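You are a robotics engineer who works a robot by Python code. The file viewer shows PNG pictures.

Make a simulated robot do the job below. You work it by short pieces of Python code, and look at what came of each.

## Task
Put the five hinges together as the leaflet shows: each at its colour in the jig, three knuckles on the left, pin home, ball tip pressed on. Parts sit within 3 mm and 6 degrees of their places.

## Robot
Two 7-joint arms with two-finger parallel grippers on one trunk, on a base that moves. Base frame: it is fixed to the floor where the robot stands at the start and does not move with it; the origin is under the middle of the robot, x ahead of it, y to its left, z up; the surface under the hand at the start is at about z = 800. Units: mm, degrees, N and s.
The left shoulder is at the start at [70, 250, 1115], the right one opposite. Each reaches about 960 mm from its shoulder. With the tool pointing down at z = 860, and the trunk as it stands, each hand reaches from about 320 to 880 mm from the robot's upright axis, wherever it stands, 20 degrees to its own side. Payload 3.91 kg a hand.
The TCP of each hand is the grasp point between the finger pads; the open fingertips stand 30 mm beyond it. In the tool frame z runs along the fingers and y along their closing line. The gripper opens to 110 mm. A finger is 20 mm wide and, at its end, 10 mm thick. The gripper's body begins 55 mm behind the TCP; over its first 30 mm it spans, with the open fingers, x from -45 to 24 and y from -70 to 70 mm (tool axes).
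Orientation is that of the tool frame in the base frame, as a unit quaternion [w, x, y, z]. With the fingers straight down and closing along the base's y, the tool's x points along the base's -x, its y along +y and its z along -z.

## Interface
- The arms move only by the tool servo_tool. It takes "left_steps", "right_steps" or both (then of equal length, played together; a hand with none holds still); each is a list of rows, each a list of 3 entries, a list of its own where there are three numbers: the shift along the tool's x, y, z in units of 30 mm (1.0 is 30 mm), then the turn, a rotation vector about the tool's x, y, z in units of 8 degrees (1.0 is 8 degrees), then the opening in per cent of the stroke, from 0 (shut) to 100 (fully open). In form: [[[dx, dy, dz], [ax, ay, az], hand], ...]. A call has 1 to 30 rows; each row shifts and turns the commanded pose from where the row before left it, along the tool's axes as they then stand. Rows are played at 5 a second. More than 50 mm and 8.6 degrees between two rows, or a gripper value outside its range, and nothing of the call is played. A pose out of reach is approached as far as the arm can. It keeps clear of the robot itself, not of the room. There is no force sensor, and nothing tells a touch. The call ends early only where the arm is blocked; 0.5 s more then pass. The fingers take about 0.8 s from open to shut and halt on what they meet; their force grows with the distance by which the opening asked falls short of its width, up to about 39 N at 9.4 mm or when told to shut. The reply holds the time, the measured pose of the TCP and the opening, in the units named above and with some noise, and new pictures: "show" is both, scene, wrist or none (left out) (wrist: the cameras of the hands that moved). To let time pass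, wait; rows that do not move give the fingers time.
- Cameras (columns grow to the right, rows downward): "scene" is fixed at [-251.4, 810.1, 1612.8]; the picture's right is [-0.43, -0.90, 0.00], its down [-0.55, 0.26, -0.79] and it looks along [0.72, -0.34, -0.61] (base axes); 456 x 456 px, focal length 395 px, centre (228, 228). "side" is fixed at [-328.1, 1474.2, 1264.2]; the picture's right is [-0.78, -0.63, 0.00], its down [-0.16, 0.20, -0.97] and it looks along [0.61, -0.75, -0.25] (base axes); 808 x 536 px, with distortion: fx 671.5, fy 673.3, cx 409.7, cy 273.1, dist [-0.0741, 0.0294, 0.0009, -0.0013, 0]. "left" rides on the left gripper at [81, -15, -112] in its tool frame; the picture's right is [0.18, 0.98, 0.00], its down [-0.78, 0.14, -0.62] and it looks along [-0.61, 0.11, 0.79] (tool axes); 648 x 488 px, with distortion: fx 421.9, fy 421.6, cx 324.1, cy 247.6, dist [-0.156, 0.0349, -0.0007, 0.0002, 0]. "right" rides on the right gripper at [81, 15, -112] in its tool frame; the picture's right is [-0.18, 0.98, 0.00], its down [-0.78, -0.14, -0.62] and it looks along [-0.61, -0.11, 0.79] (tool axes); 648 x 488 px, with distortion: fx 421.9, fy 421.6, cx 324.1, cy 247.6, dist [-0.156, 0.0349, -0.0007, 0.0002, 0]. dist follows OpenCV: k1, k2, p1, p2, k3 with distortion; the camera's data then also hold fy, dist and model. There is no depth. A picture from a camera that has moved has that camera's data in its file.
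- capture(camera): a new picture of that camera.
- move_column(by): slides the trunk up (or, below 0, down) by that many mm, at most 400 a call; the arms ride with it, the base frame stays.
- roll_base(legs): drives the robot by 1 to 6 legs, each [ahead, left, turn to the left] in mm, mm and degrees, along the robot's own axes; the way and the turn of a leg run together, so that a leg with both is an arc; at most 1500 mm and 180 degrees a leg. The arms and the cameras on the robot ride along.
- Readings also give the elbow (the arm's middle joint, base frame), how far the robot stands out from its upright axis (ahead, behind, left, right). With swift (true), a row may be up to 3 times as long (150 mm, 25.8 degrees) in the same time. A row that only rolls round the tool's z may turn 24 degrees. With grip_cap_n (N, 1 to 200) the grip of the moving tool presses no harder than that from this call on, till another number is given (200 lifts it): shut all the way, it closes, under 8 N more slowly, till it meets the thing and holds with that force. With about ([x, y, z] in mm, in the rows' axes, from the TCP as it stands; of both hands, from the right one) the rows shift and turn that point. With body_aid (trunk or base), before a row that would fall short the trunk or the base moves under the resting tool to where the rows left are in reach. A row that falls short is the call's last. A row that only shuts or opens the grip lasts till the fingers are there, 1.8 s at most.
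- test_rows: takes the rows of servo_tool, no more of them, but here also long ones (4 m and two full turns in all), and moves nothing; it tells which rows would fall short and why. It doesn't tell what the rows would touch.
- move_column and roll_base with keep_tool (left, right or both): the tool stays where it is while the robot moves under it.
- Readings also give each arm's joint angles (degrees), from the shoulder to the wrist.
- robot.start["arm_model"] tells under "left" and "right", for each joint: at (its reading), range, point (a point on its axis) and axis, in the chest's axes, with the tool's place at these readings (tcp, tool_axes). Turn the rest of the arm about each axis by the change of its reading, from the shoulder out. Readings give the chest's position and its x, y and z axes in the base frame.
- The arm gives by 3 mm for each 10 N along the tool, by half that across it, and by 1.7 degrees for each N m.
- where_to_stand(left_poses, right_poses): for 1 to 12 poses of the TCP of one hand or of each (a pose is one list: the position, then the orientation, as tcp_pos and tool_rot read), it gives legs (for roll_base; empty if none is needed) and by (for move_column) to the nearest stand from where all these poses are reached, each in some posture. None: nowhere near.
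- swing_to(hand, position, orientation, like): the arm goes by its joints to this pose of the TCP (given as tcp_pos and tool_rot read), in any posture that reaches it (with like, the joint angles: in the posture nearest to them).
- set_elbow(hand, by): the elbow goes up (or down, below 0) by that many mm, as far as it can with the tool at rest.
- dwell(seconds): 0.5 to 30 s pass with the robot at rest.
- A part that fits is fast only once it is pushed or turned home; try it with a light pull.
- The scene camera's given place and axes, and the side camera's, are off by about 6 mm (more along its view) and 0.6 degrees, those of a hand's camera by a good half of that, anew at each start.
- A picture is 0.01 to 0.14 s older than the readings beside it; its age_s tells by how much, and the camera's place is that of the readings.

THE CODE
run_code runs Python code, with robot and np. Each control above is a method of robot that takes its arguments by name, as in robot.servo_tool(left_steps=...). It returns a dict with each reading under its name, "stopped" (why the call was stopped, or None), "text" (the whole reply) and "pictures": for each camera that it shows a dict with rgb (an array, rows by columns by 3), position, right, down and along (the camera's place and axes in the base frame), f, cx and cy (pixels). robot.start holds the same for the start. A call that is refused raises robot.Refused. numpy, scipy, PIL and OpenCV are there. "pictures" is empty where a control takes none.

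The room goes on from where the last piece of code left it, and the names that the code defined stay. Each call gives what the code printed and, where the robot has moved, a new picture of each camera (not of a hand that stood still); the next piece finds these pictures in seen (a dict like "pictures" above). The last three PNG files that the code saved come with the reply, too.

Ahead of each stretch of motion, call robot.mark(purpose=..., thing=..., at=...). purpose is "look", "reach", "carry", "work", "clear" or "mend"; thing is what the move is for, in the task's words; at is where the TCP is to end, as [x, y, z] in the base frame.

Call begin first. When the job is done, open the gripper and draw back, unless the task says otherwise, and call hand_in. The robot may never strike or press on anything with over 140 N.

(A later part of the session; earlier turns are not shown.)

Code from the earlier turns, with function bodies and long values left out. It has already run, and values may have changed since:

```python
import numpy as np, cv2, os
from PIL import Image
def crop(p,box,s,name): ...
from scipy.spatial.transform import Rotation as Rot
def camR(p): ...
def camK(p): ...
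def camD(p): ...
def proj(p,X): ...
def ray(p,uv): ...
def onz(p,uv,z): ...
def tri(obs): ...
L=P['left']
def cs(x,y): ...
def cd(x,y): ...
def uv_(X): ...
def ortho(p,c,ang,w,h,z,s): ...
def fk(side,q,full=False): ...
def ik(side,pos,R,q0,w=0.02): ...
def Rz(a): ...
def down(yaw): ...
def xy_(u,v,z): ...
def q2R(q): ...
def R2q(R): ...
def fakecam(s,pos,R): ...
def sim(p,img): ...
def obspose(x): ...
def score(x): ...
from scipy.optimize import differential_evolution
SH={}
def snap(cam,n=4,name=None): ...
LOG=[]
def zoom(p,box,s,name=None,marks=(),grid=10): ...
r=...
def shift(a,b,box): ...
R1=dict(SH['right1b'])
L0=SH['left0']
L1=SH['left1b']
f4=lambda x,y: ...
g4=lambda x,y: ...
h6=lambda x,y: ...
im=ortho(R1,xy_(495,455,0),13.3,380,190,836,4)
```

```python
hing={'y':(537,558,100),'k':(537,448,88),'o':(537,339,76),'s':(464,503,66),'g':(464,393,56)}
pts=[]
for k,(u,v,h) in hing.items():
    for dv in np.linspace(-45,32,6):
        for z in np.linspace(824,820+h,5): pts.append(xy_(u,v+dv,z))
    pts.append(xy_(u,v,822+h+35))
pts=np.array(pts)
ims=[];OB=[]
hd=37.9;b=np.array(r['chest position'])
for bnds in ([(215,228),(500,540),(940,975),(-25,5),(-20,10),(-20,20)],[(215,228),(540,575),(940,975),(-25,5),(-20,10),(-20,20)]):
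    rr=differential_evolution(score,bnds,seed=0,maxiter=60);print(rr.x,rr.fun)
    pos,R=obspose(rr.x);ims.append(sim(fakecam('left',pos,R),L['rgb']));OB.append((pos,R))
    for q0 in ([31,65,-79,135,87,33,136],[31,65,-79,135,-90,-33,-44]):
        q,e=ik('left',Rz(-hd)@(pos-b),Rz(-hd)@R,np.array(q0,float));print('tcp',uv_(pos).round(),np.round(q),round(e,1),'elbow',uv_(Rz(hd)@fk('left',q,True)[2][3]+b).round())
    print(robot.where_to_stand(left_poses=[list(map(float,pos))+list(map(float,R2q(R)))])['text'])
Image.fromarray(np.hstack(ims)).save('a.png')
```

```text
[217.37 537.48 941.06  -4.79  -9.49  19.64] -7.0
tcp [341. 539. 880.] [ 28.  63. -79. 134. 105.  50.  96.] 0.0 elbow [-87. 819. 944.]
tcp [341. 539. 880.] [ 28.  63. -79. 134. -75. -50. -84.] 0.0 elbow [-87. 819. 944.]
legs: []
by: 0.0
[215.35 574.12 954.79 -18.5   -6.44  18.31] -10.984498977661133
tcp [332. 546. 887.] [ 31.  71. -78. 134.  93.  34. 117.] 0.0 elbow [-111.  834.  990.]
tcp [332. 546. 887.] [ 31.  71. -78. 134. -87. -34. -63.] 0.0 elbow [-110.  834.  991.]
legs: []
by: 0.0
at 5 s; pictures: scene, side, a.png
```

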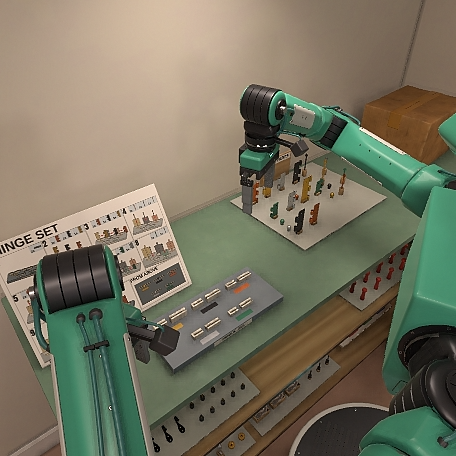

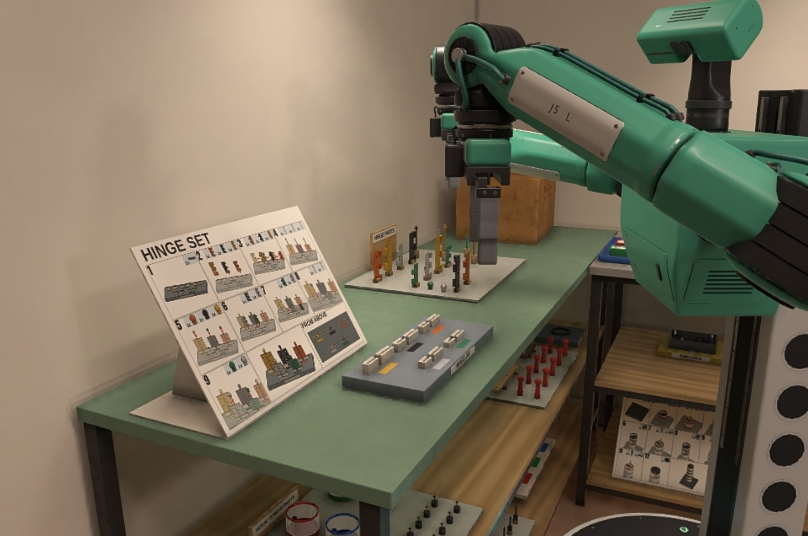

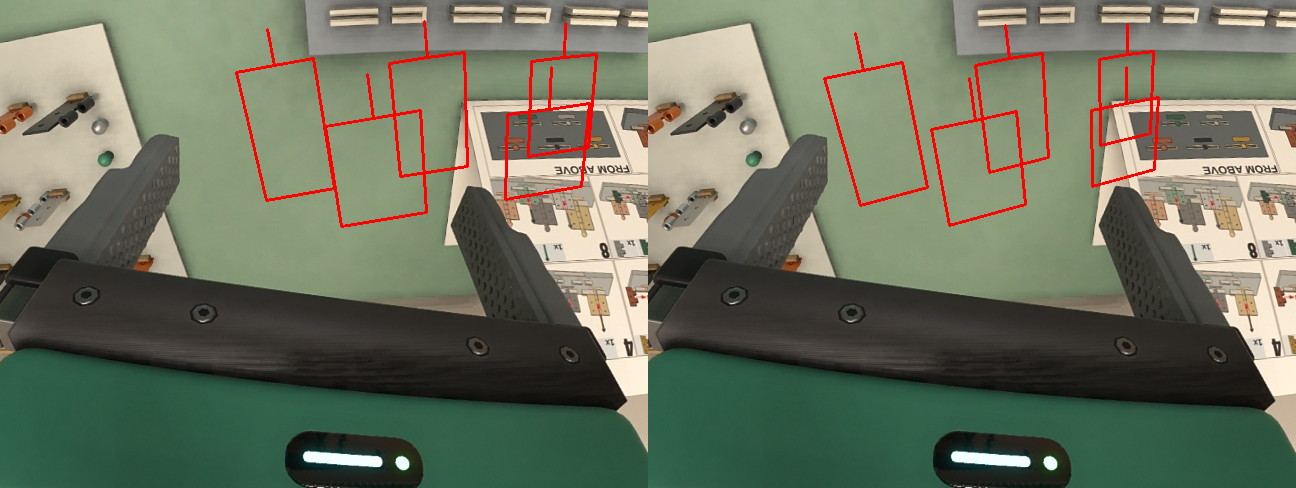

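```python
pos,R=OB[0]
qs=np.array(r['left_joint angles'])
for qg in ([28,63,-79,134,105,50,96],[28,63,-79,134,-75,-50,-84]):
    print(qg)
    for s in np.linspace(0,1,9):
        p,Rm,J=fk('left',qs+(np.array(qg)-qs)*s,True);W=lambda x:uv_(Rz(hd)@x+b).round()
        print('  tip',W(p+Rm[:,2]*30),'wrist',W(J[5]),'elbow',W(J[3]))
```

```text
[28, 63, -79, 134, 105, 50, 96]
  tip [ 274.  772. 1094.] wrist [ 273.  772. 1314.] elbow [ -48.  860. 1151.]
  tip [ 337.  721. 1026.] wrist [ 299.  759. 1240.] elbow [ -38.  862. 1127.]
  tip [383. 662. 972.] wrist [ 312.  741. 1165.] elbow [ -32.  862. 1100.]
  tip [413. 603. 934.] wrist [ 312.  718. 1092.] elbow [ -30.  860. 1073.]
  tip [429. 553. 913.] wrist [ 299.  690. 1025.] elbow [ -32.  856. 1044.]
  tip [433. 519. 903.] wrist [275. 659. 965.] elbow [ -39.  850. 1016.]
  tip [426. 506. 900.] wrist [242. 626. 915.] elbow [-50. 841. 989.]
  tip [407. 514. 896.] wrist [202. 590. 875.] elbow [-66. 831. 964.]
  tip [373. 539. 885.] wrist [157. 555. 848.] elbow [-86. 818. 942.]
[28, 63, -79, 134, -75, -50, -84]
  tip [ 274.  772. 1094.] wrist [ 273.  772. 1314.] elbow [ -48.  860. 1151.]
  tip [ 319.  816. 1028.] wrist [ 299.  759. 1240.] elbow [ -38.  862. 1127.]
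  tip [355. 849. 978.] wrist [ 312.  741. 1165.] elbow [ -32.  862. 1100.]
  tip [387. 862. 945.] wrist [ 312.  718. 1092.] elbow [ -30.  860. 1073.]
  tip [415. 846. 923.] wrist [ 299.  690. 1025.] elbow [ -32.  856. 1044.]
  tip [434. 800. 908.] wrist [275. 659. 965.] elbow [ -39.  850. 1016.]
  tip [436. 727. 897.] wrist [242. 626. 915.] elbow [-50. 841. 989.]
  tip [416. 636. 889.] wrist [202. 590. 875.] elbow [-66. 831. 964.]
  tip [373. 539. 885.] wrist [157. 555. 848.] elbow [-86. 818. 942.]
at 5 s; pictures: none, as the robot has not moved
```

```python
qg=np.array([28,63,-79,134,105,50,96.])
cor=np.array([[x,y,z] for x in(-10,10) for y in(-68,68) for z in(30,-55)]+[[x,y,-60] for x in(-45,24) for y in(-70,70)]+[[110,-15,-112]])
worst=1e9
for s in np.linspace(0,1,41):
    p,Rm=fk('left',qs+(qg-qs)*s);Wp=np.array([uv_(Rz(hd)@(p+Rm@c)+b) for c in cor])
    cl=np.minimum.reduce([np.maximum(352-Wp[:,0],Wp[:,2]-800),np.maximum(421-Wp[:,0],Wp[:,2]-820),np.maximum(455-Wp[:,0],Wp[:,2]-842)]).min();worst=min(worst,cl)
print('least clearance',worst)
if worst>20:
    robot.mark(purpose='look',thing='the jig (left hand waits here for the whole job, its camera guides the fits)',at=[float(a) for a in pos])
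    r=robot.swing_to(hand='left',position=[float(a) for a in pos],orientation=[float(a) for a in R2q(R)],like=[float(a) for a in qg]);LOG.append(r);print(r['text'])
```

```text
least clearance 18.577138043140508
at 5 s; pictures: none, as the robot has not moved
```

```python
x=np.array([217,537.5,953,-5.5,-7.6,19.6]);print(score(x))
pos,R=obspose(x)
qg,e=ik('left',Rz(-hd)@(pos-b),Rz(-hd)@R,qg);print(qg,e)
worst=1e9
for s in np.linspace(0,1,41):
    p,Rm=fk('left',qs+(qg-qs)*s);Wp=np.array([uv_(Rz(hd)@(p+Rm@c)+b) for c in cor])
    cl=np.minimum.reduce([np.maximum(352-Wp[:,0],Wp[:,2]-800),np.maximum(421-Wp[:,0],Wp[:,2]-820),np.maximum(455-Wp[:,0],Wp[:,2]-842)]).min();worst=min(worst,cl)
print('least clearance',worst)
if worst>24:
    robot.mark(purpose='look',thing='the jig (left hand waits here for the whole job, its camera guides the fits)',at=[float(a) for a in pos])
    r=robot.swing_to(hand='left',position=[float(a) for a in pos],orientation=[float(a) for a in R2q(R)],like=[float(a) for a in qg]);LOG.append(r);print(r['text']);print(pos,R2q(R))
    OBS=(pos,R)
```

```text
1.0
[ 28.86  64.57 -79.   136.33 108.45  48.15  93.42] 0.002886858098393587
least clearance 25.169406173926177
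clock: 9.8
left_tcp_pos: [206.2, 601.2, 886.9]
left_tool_rot: [-0.176, 0.655, -0.066, 0.732]
left_gripper_width: 110.0
left_joint angles: [25.9, 64.4, -75.7, 136.6, 108.1, 47.0, 93.0]
left_elbow: [-281.9, 773.6, 944.1]
right_tcp_pos: [415.1, 415.8, 1137.3]
right_tool_rot: [0.0, -0.324, 0.946, -0.001]
right_gripper_width: 110.2
right_joint angles: [97.2, 30.3, -64.8, 107.5, -74.2, 115.2, -97.9]
right_elbow: [562.5, 115.6, 1165.6]
trunk travel left (down, up): [-550.0, 390.0]
robot x, y, heading: [-38.7, 203.9, 37.9]
stands out: [534.0, 290.0, 674.0, 515.0]
chest position: [-35.7, 204.3, 1114.3]
chest axes: [[0.7894, 0.6139, -0.0031], [-0.6139, 0.7894, -0.0007], [0.002, 0.0024, 1.0]]
[206.12 601.17 887.66] [np.float64(-0.17820055209499477), np.float64(0.6552002615854421), np.float64(-0.06770836056062123), np.float64(0.73100804261075)]
at 10 s; pictures: scene, left, side
```

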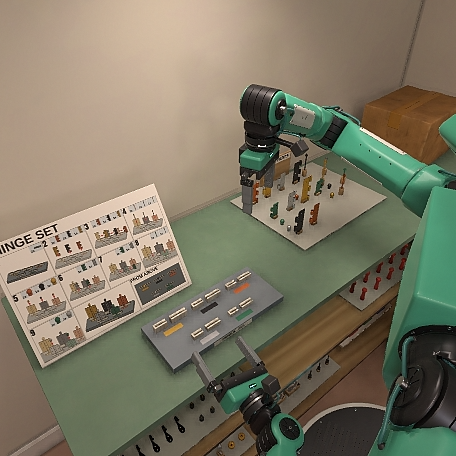

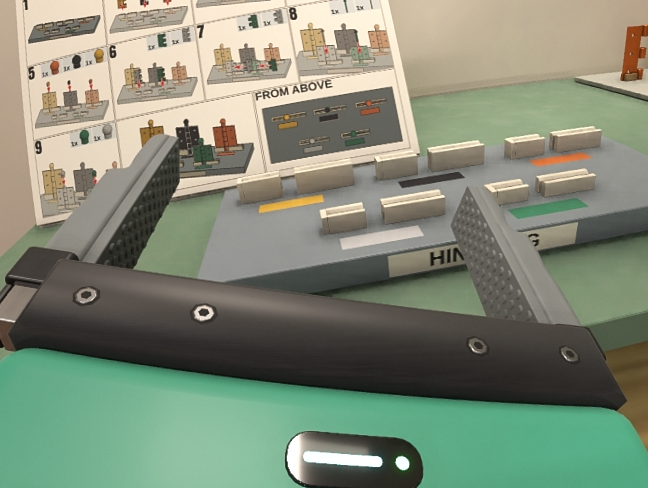

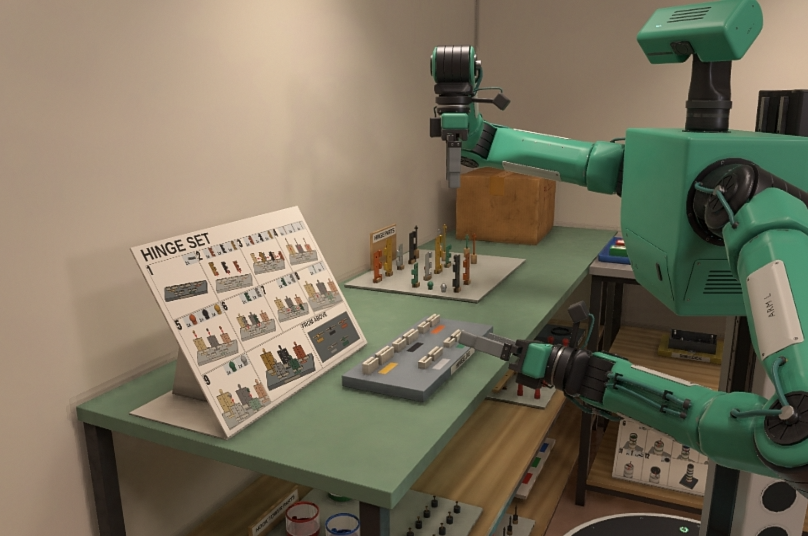

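```python
for c in ('left','side','scene'): snap(c,6,c+'2')
L2=SH['left2']
zoom(L2,(10,0,410,230),3.8,'a.png',grid=0)
zoom(L2,(225,115,445,260),7,'b.png')
zoom(L2,(420,15,648,230),6.5,'c.png');
```

```text
at 10 s; pictures: a.png, b.png, c.png
```

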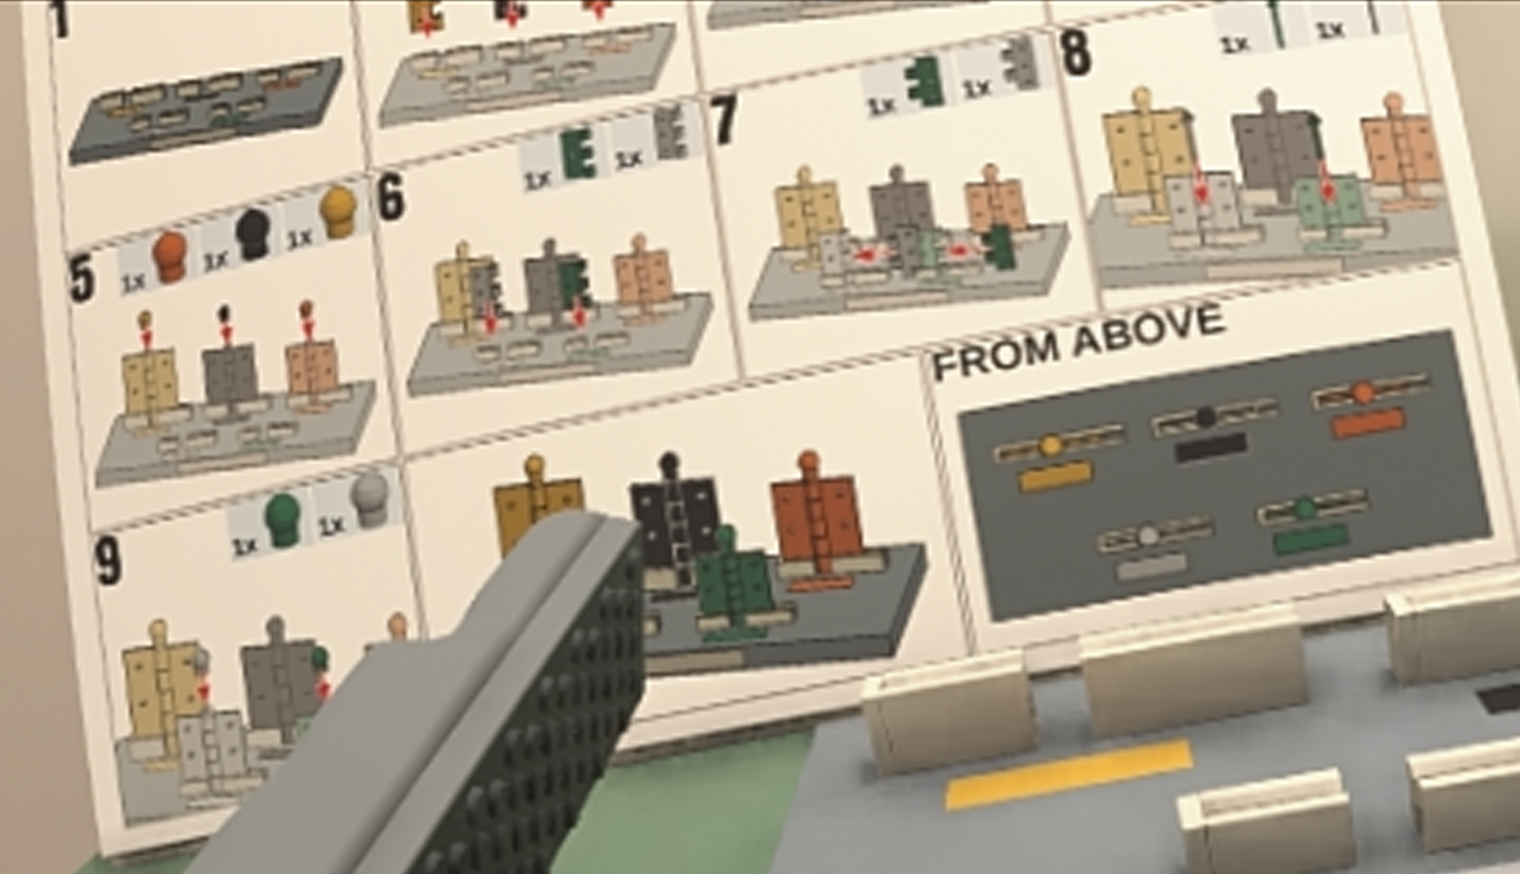

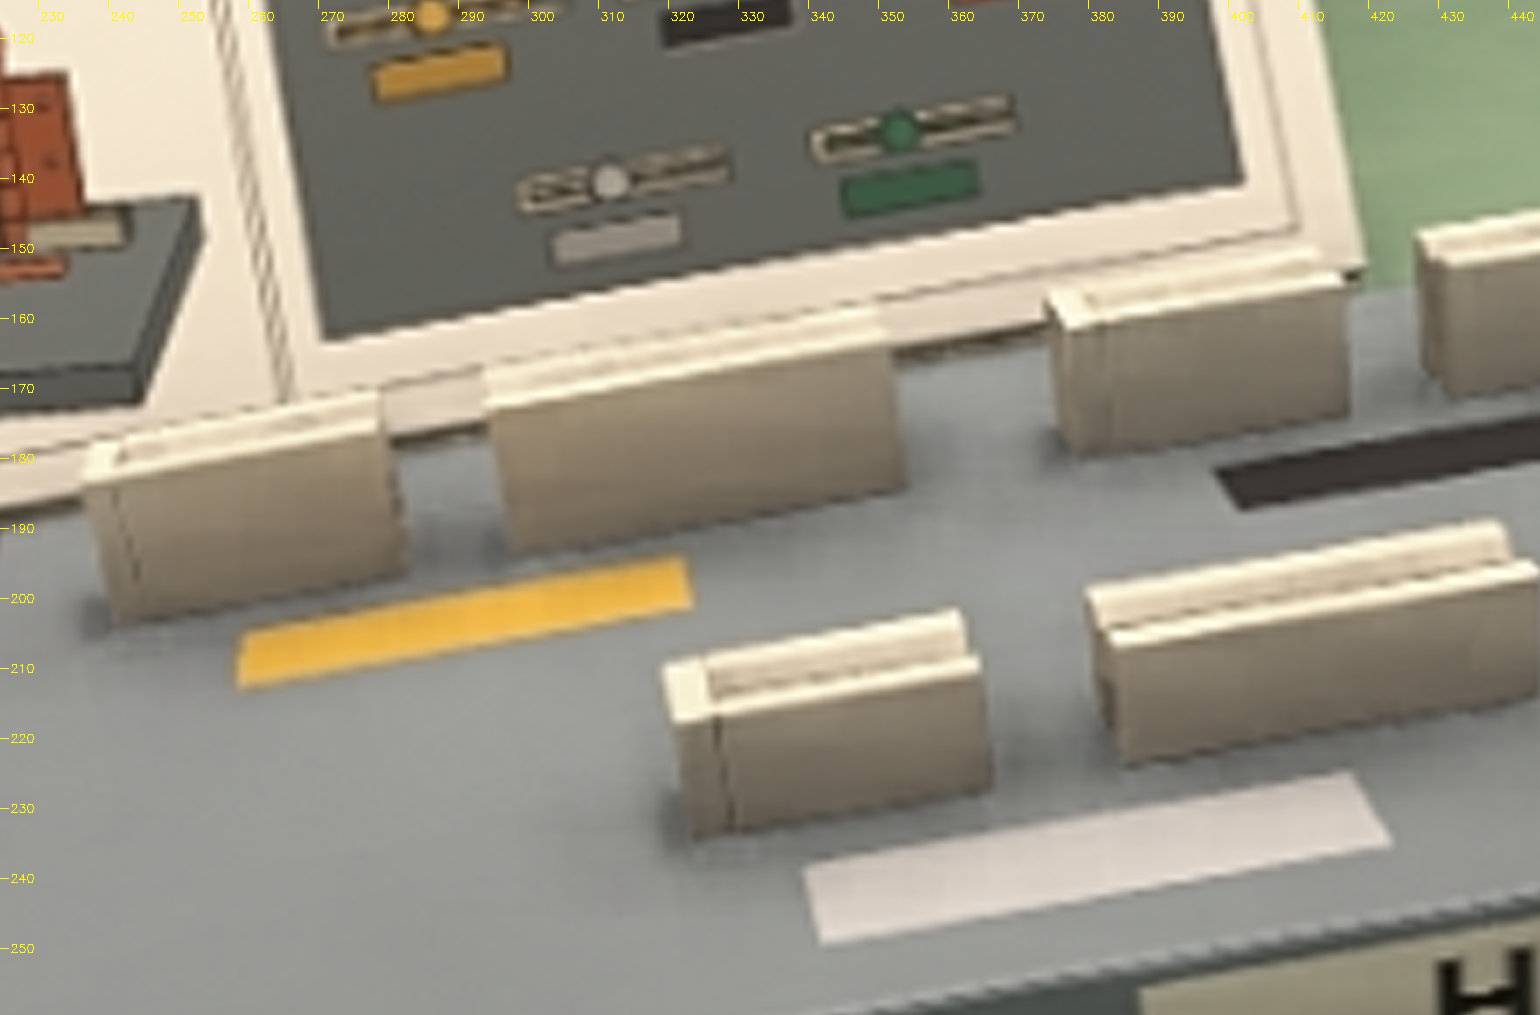

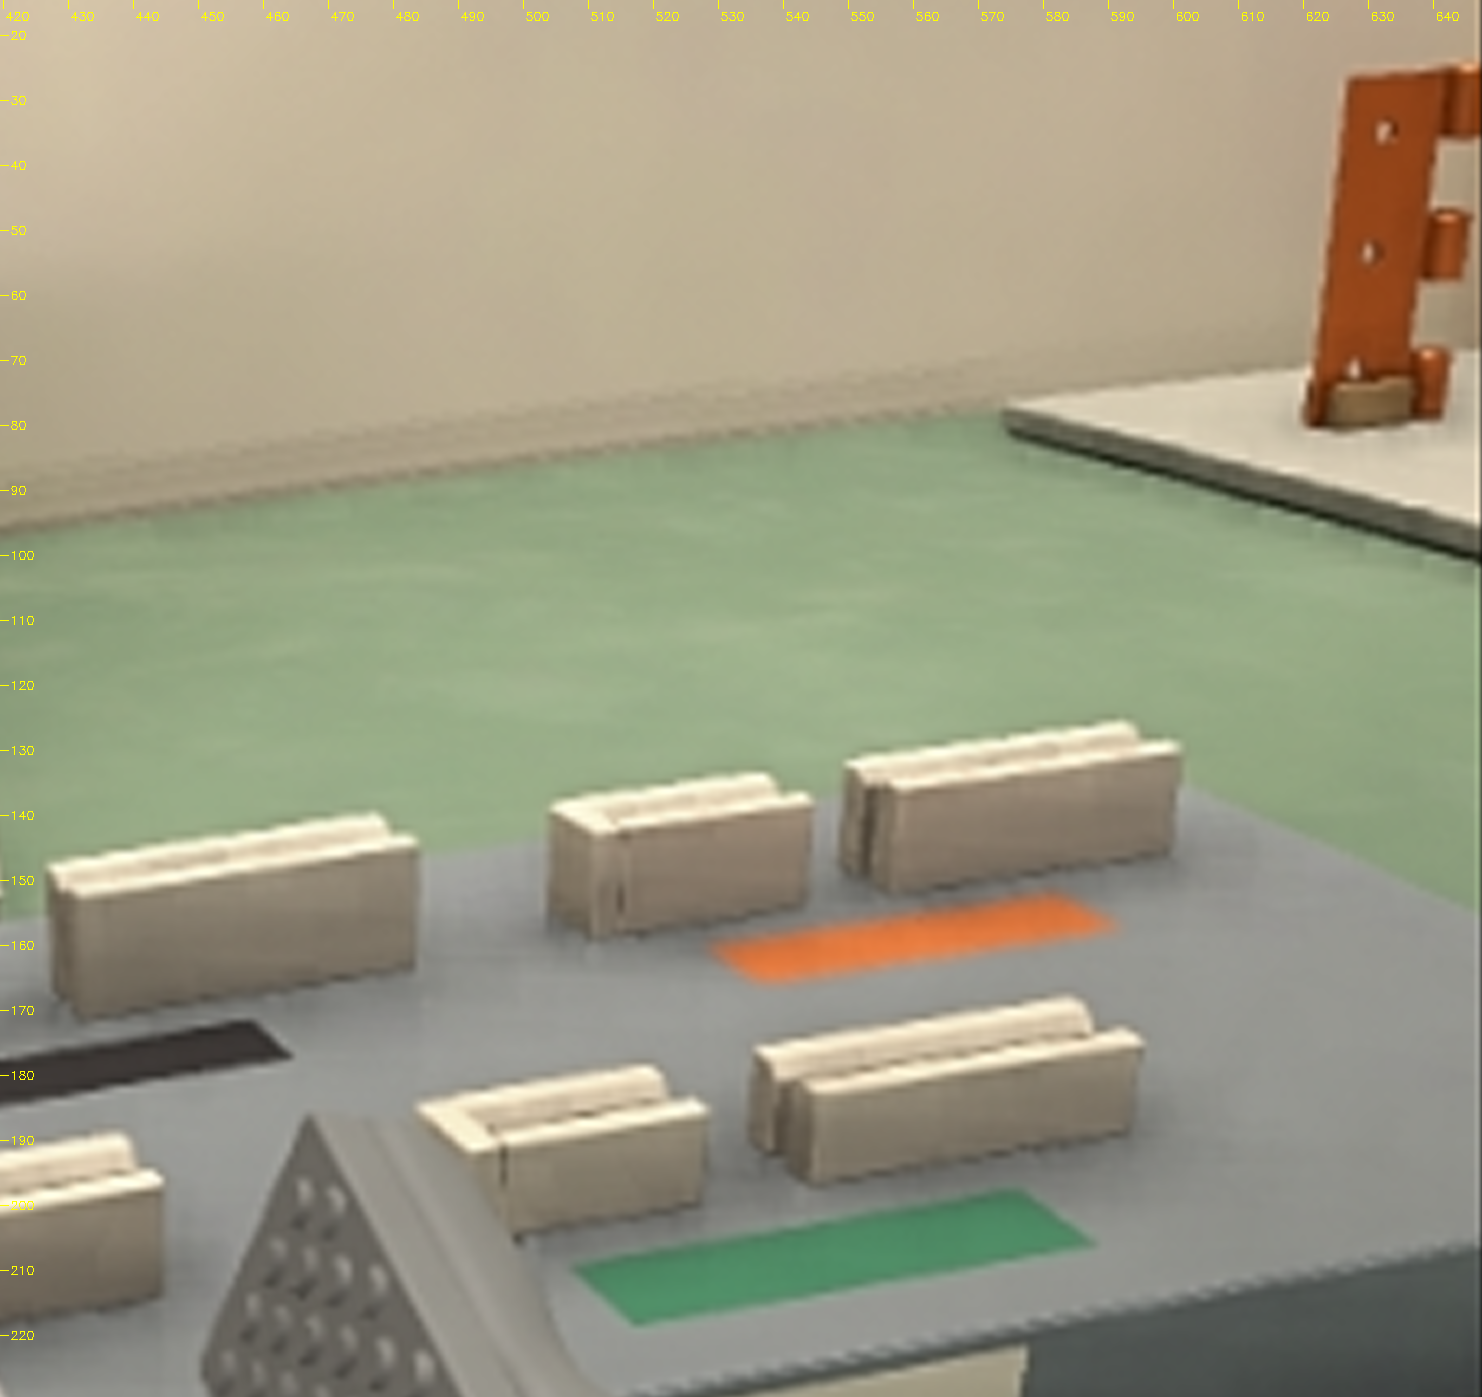

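```python
from scipy.spatial.transform import Slerp
from scipy.ndimage import gaussian_filter1d
rd=[LOG[0],LOG[1]]
CMD={'p':np.array([415.6,416.2,1137.5]),'R':Rot.from_matrix([q2R(x['right_tool_rot']) for x in rd]+[camR(SH[n])@Rot.from_rotvec([-27.61,-33.03,96.11],degrees=True).as_matrix().T for n in('right1','right1b')]).mean().as_matrix(),'g':100.}
print(CMD)
HIST=[]
def plan(wps,step=42,rstep=7.5,blend=25,ease=True,nmin=1):
    # wps: list of (pos,R or None,opening mm or None); one flowing path, corners rounded
    Ps=[CMD['p']];Rs=[CMD['R']];Gs=[CMD['g']]
    for w in wps:
        Ps.append(np.array(w[0],float));Rs.append(Rs[-1] if len(w)<2 or w[1] is None else w[1]);Gs.append(Gs[-1] if len(w)<3 or w[2] is None else w[2]/1.1)
    vs=[w[3] if len(w)>3 else step for w in wps]
    T=np.r_[0,np.cumsum([max(np.linalg.norm(Ps[i+1]-Ps[i])/vs[i],np.degrees(Rot.from_matrix(Rs[i].T@Rs[i+1]).magnitude())/rstep,1e-3) for i in range(len(wps))])]
    dt=0.02;sig=0.55 if ease else 1e-3;pad=1.0 if ease else 0
    t=np.arange(-3,T[-1]+3,dt)
    rv=np.array([Rot.from_matrix(Rs[0].T@x).as_rotvec() for x in Rs])
    Y=np.c_[np.array(Ps),rv,Gs];Z=np.stack([gaussian_filter1d(np.interp(t,T,Y[:,j]),sig/dt,mode='nearest') for j in range(7)],1)
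    n=max(nmin,int(np.ceil(T[-1]+pad)));ts=np.linspace(-pad/2,T[-1]+pad/2,n+1)[1:]
    out=np.stack([np.interp(ts,t,Z[:,j]) for j in range(7)],1);out[-1]=Y[-1]
    return [(o[:3],Rs[0]@Rot.from_rotvec(o[3:6]).as_matrix(),o[6]) for o in out]
def torows(path):
    p,R=CMD['p'],CMD['R'];rows=[]
    for q,Q,g in path:
        rows.append([[float(a) for a in R.T@(q-p)/30],[float(a) for a in Rot.from_matrix(R.T@Q).as_rotvec(degrees=True)/8],float(np.clip(g,0,100))]);p,R=q,Q
    return rows
def play(path,**kw):
    global r
    for i in range(0,len(path),30):
        ch=path[i:i+30]
        r=robot.servo_tool(right_steps=torows(ch),**kw);LOG.append(r)
        CMD['p'],CMD['R'],CMD['g']=ch[-1][0].copy(),ch[-1][1].copy(),ch[-1][2]
        e=np.array(r['right_tcp_pos'])-CMD['p'];er=Rot.from_matrix(q2R(r['right_tool_rot'])@CMD['R'].T).as_rotvec(degrees=True)
        HIST.append(dict(p=CMD['p'].copy(),R=CMD['R'].copy(),r=r))
        print('t',r['clock'],'rows',len(ch),'cmd',uv_(CMD['p']),'read-cmd',uv_(e),'rot',uv_(er),'w',r['right_gripper_width'],'stopped',r['stopped'])
        if r['stopped']: print(r['text']);raise RuntimeError('stopped')
    return r
def go(wps,step=42,kw={},**k): return play(plan(wps,step,**k),**kw)
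def mark(purpose,thing,at): robot.mark(purpose=purpose,thing=thing,at=[round(float(a),1) for a in at])
def look(name,cams=('right',),n=5):
    for c in cams:
        p=snap(c,n,name+'_'+c[0] if c!='scene' else name+'_c')
        if c in('left','right'):
            p['tcp']=np.array(r[c+'_tcp_pos']);p['R']=q2R(r[c+'_tool_rot']);p['w']=r[c+'_gripper_width'];p['q']=r[c+'_joint angles']
        p['cmd']=(CMD['p'].copy(),CMD['R'].copy())
    return SH[name+'_'+cams[0][0]]
tgt=xy_(822,26,965)
path=plan([(tgt,down(15.4-90),36)])
print(len(path),robot.test_rows(right_steps=torows(path))['text'])
```

```text
{'p': array([ 415.6,  416.2, 1137.5]), 'R': array([[-0.79, -0.61,  0.  ],
       [-0.61,  0.79, -0.  ],
       [ 0.  , -0.  , -1.  ]]), 'g': 100.0}
16 every row is in reach
at 10 s; pictures: scene, side
```

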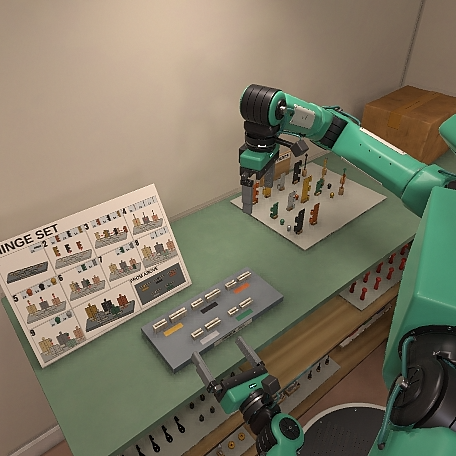

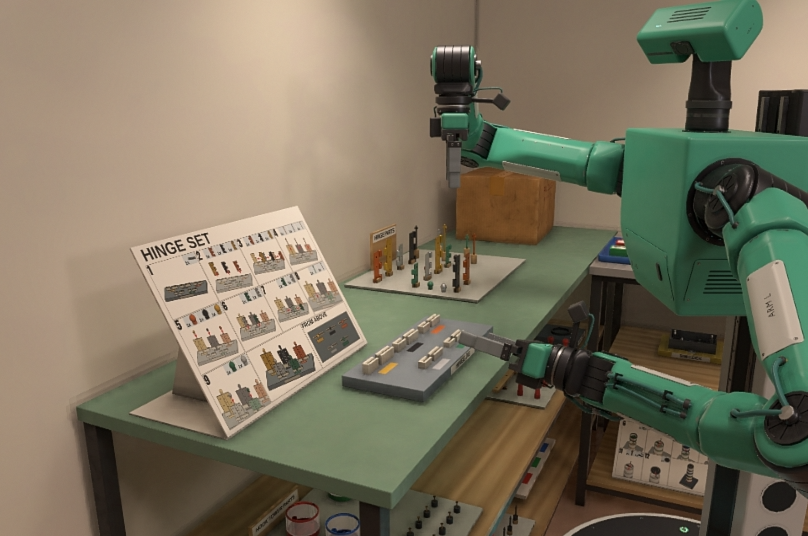

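```python
mark('reach','orange three-knuckle leaf',tgt)
play(path[:10]);look('mid',('right','left','side'))
play(path[10:]);look('o3h',('right','left','side','scene'))
print(r['text'])
zoom(SH['mid_r'],(0,0,648,340),2.3,'a.png',grid=40)
zoom(SH['o3h_r'],(0,0,648,340),2.3,'b.png',grid=40);
```

```text
t 12.9 rows 10 cmd [ 704.01  129.92 1028.25] read-cmd [-0.96  0.03  2.85] rot [-0.15  0.08  0.25] w 63.0 stopped None
t 14.5 rows 6 cmd [822.  26. 965.] read-cmd [ 0.86 -0.41  2.3 ] rot [0.25 0.06 0.29] w 35.9 stopped None
clock: 14.5
left_tcp_pos: [206.7, 599.7, 888.0]
left_tool_rot: [-0.177, 0.655, -0.065, 0.732]
left_gripper_width: 110.0
left_joint angles: [25.8, 64.4, -75.7, 136.6, 107.9, 47.0, 93.2]
left_elbow: [-283.5, 773.3, 947.4]
right_tcp_pos: [794.9, 214.2, 967.3]
right_tool_rot: [-0.002, 0.604, 0.797, 0.001]
right_gripper_width: 35.9
right_joint angles: [95.7, 58.0, -92.6, 73.1, -87.5, 92.9, -52.7]
right_elbow: [553.2, -71.5, 1139.3]
right joints allow a turn about the tool's z of: [220.0, -120.0]
trunk travel left (down, up): [-550.0, 390.0]
robot x, y, heading: [-38.7, 203.9, 37.9]
stands out: [731.0, 290.0, 673.0, 648.0]
chest position: [-33.8, 203.1, 1116.1]
chest axes: [[0.7894, 0.6139, -0.003], [-0.6139, 0.7894, 0.0005], [0.0027, 0.0015, 1.0]]
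at 14 s; pictures: scene, right, side, a.png, b.png
```

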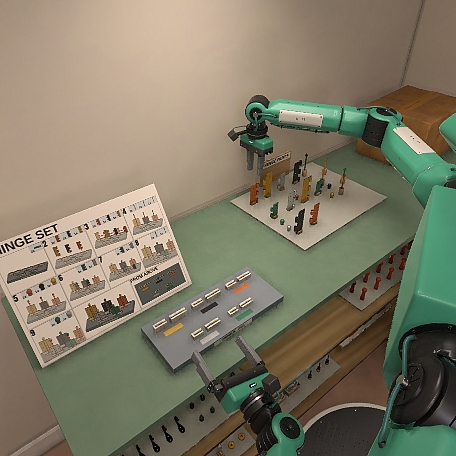

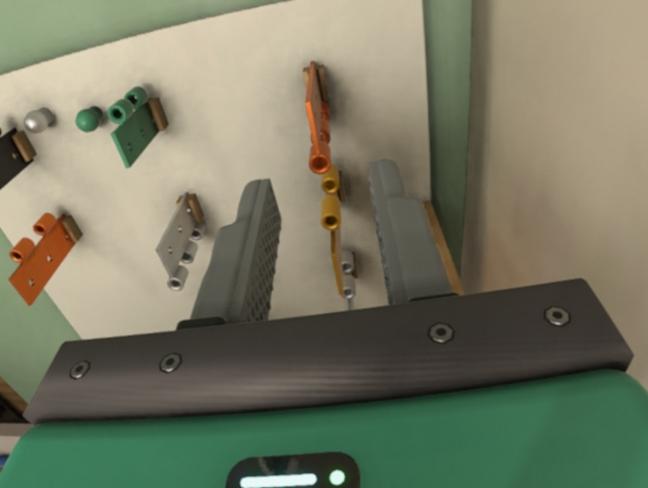

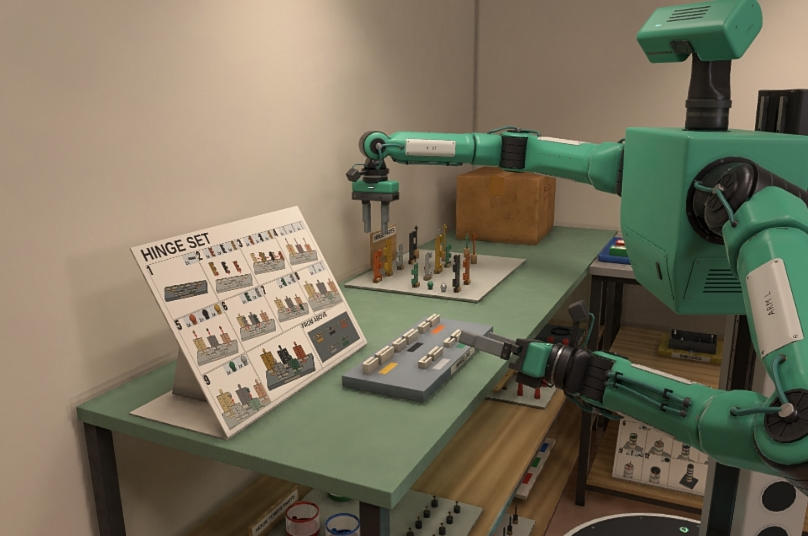

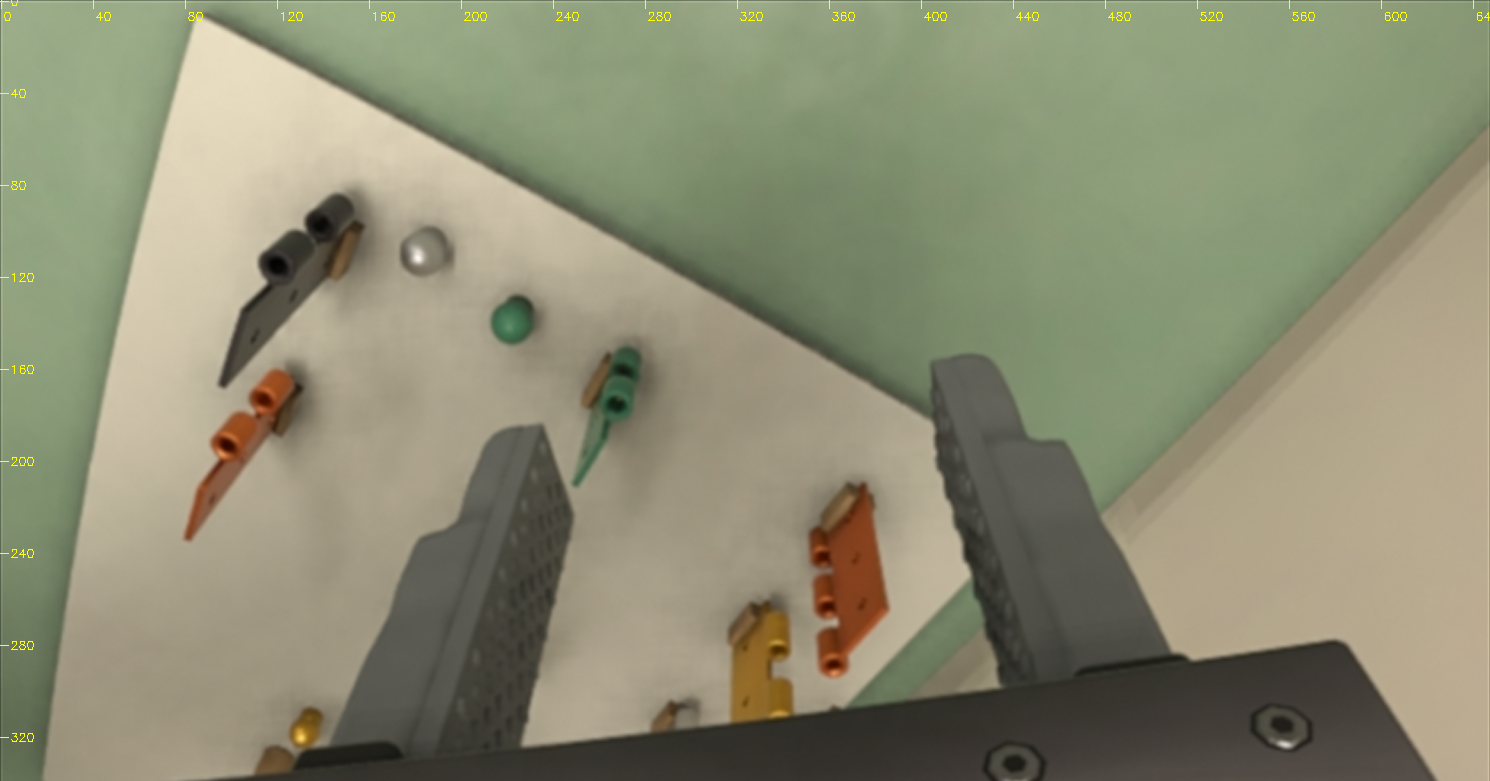

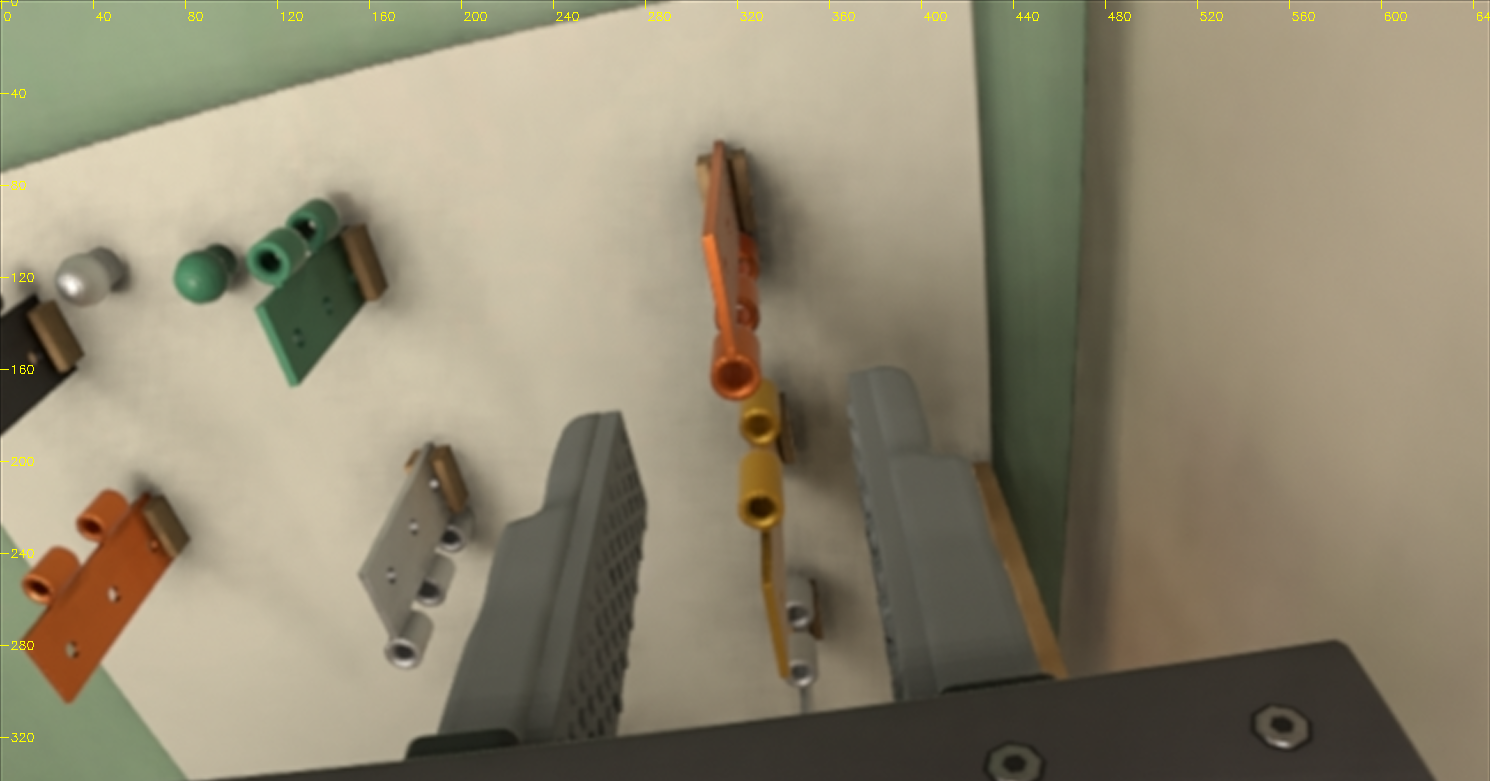

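```python
def gam(p,g=0.6): q=dict(p);q['rgb']=(255*(p['rgb']/255.)**g).astype(np.uint8);return q
a=[zoom(gam(SH['right1b']),(145,185,215,255),10),zoom(gam(SH['right1b']),(450,135,520,205),10)]
b_=[zoom(gam(SH['o3h_r']),(230,165,300,235),10),zoom(gam(SH['o3h_r']),(350,150,420,220),10)]
Image.fromarray(np.vstack([np.hstack(a),np.hstack(b_)])).save('a.png')
Image.fromarray(np.hstack([zoom(SH['o3h_r'],(285,50,360,240),6),zoom(SH['o3h_r'],(15,70,185,260),6)])).save('b.png')
for n in ('mid_l','o3h_l'): print(shift(SH['left2'],SH[n],(230,140,440,250)),SH[n]['position']-SH['left2']['position'])
```

```text
[-0.64  0.77] [-0.2 -1.1  1.4]
[-0.98  1.07] [ 0.  -1.4  1.6]
at 14 s; pictures: a.png, b.png
```

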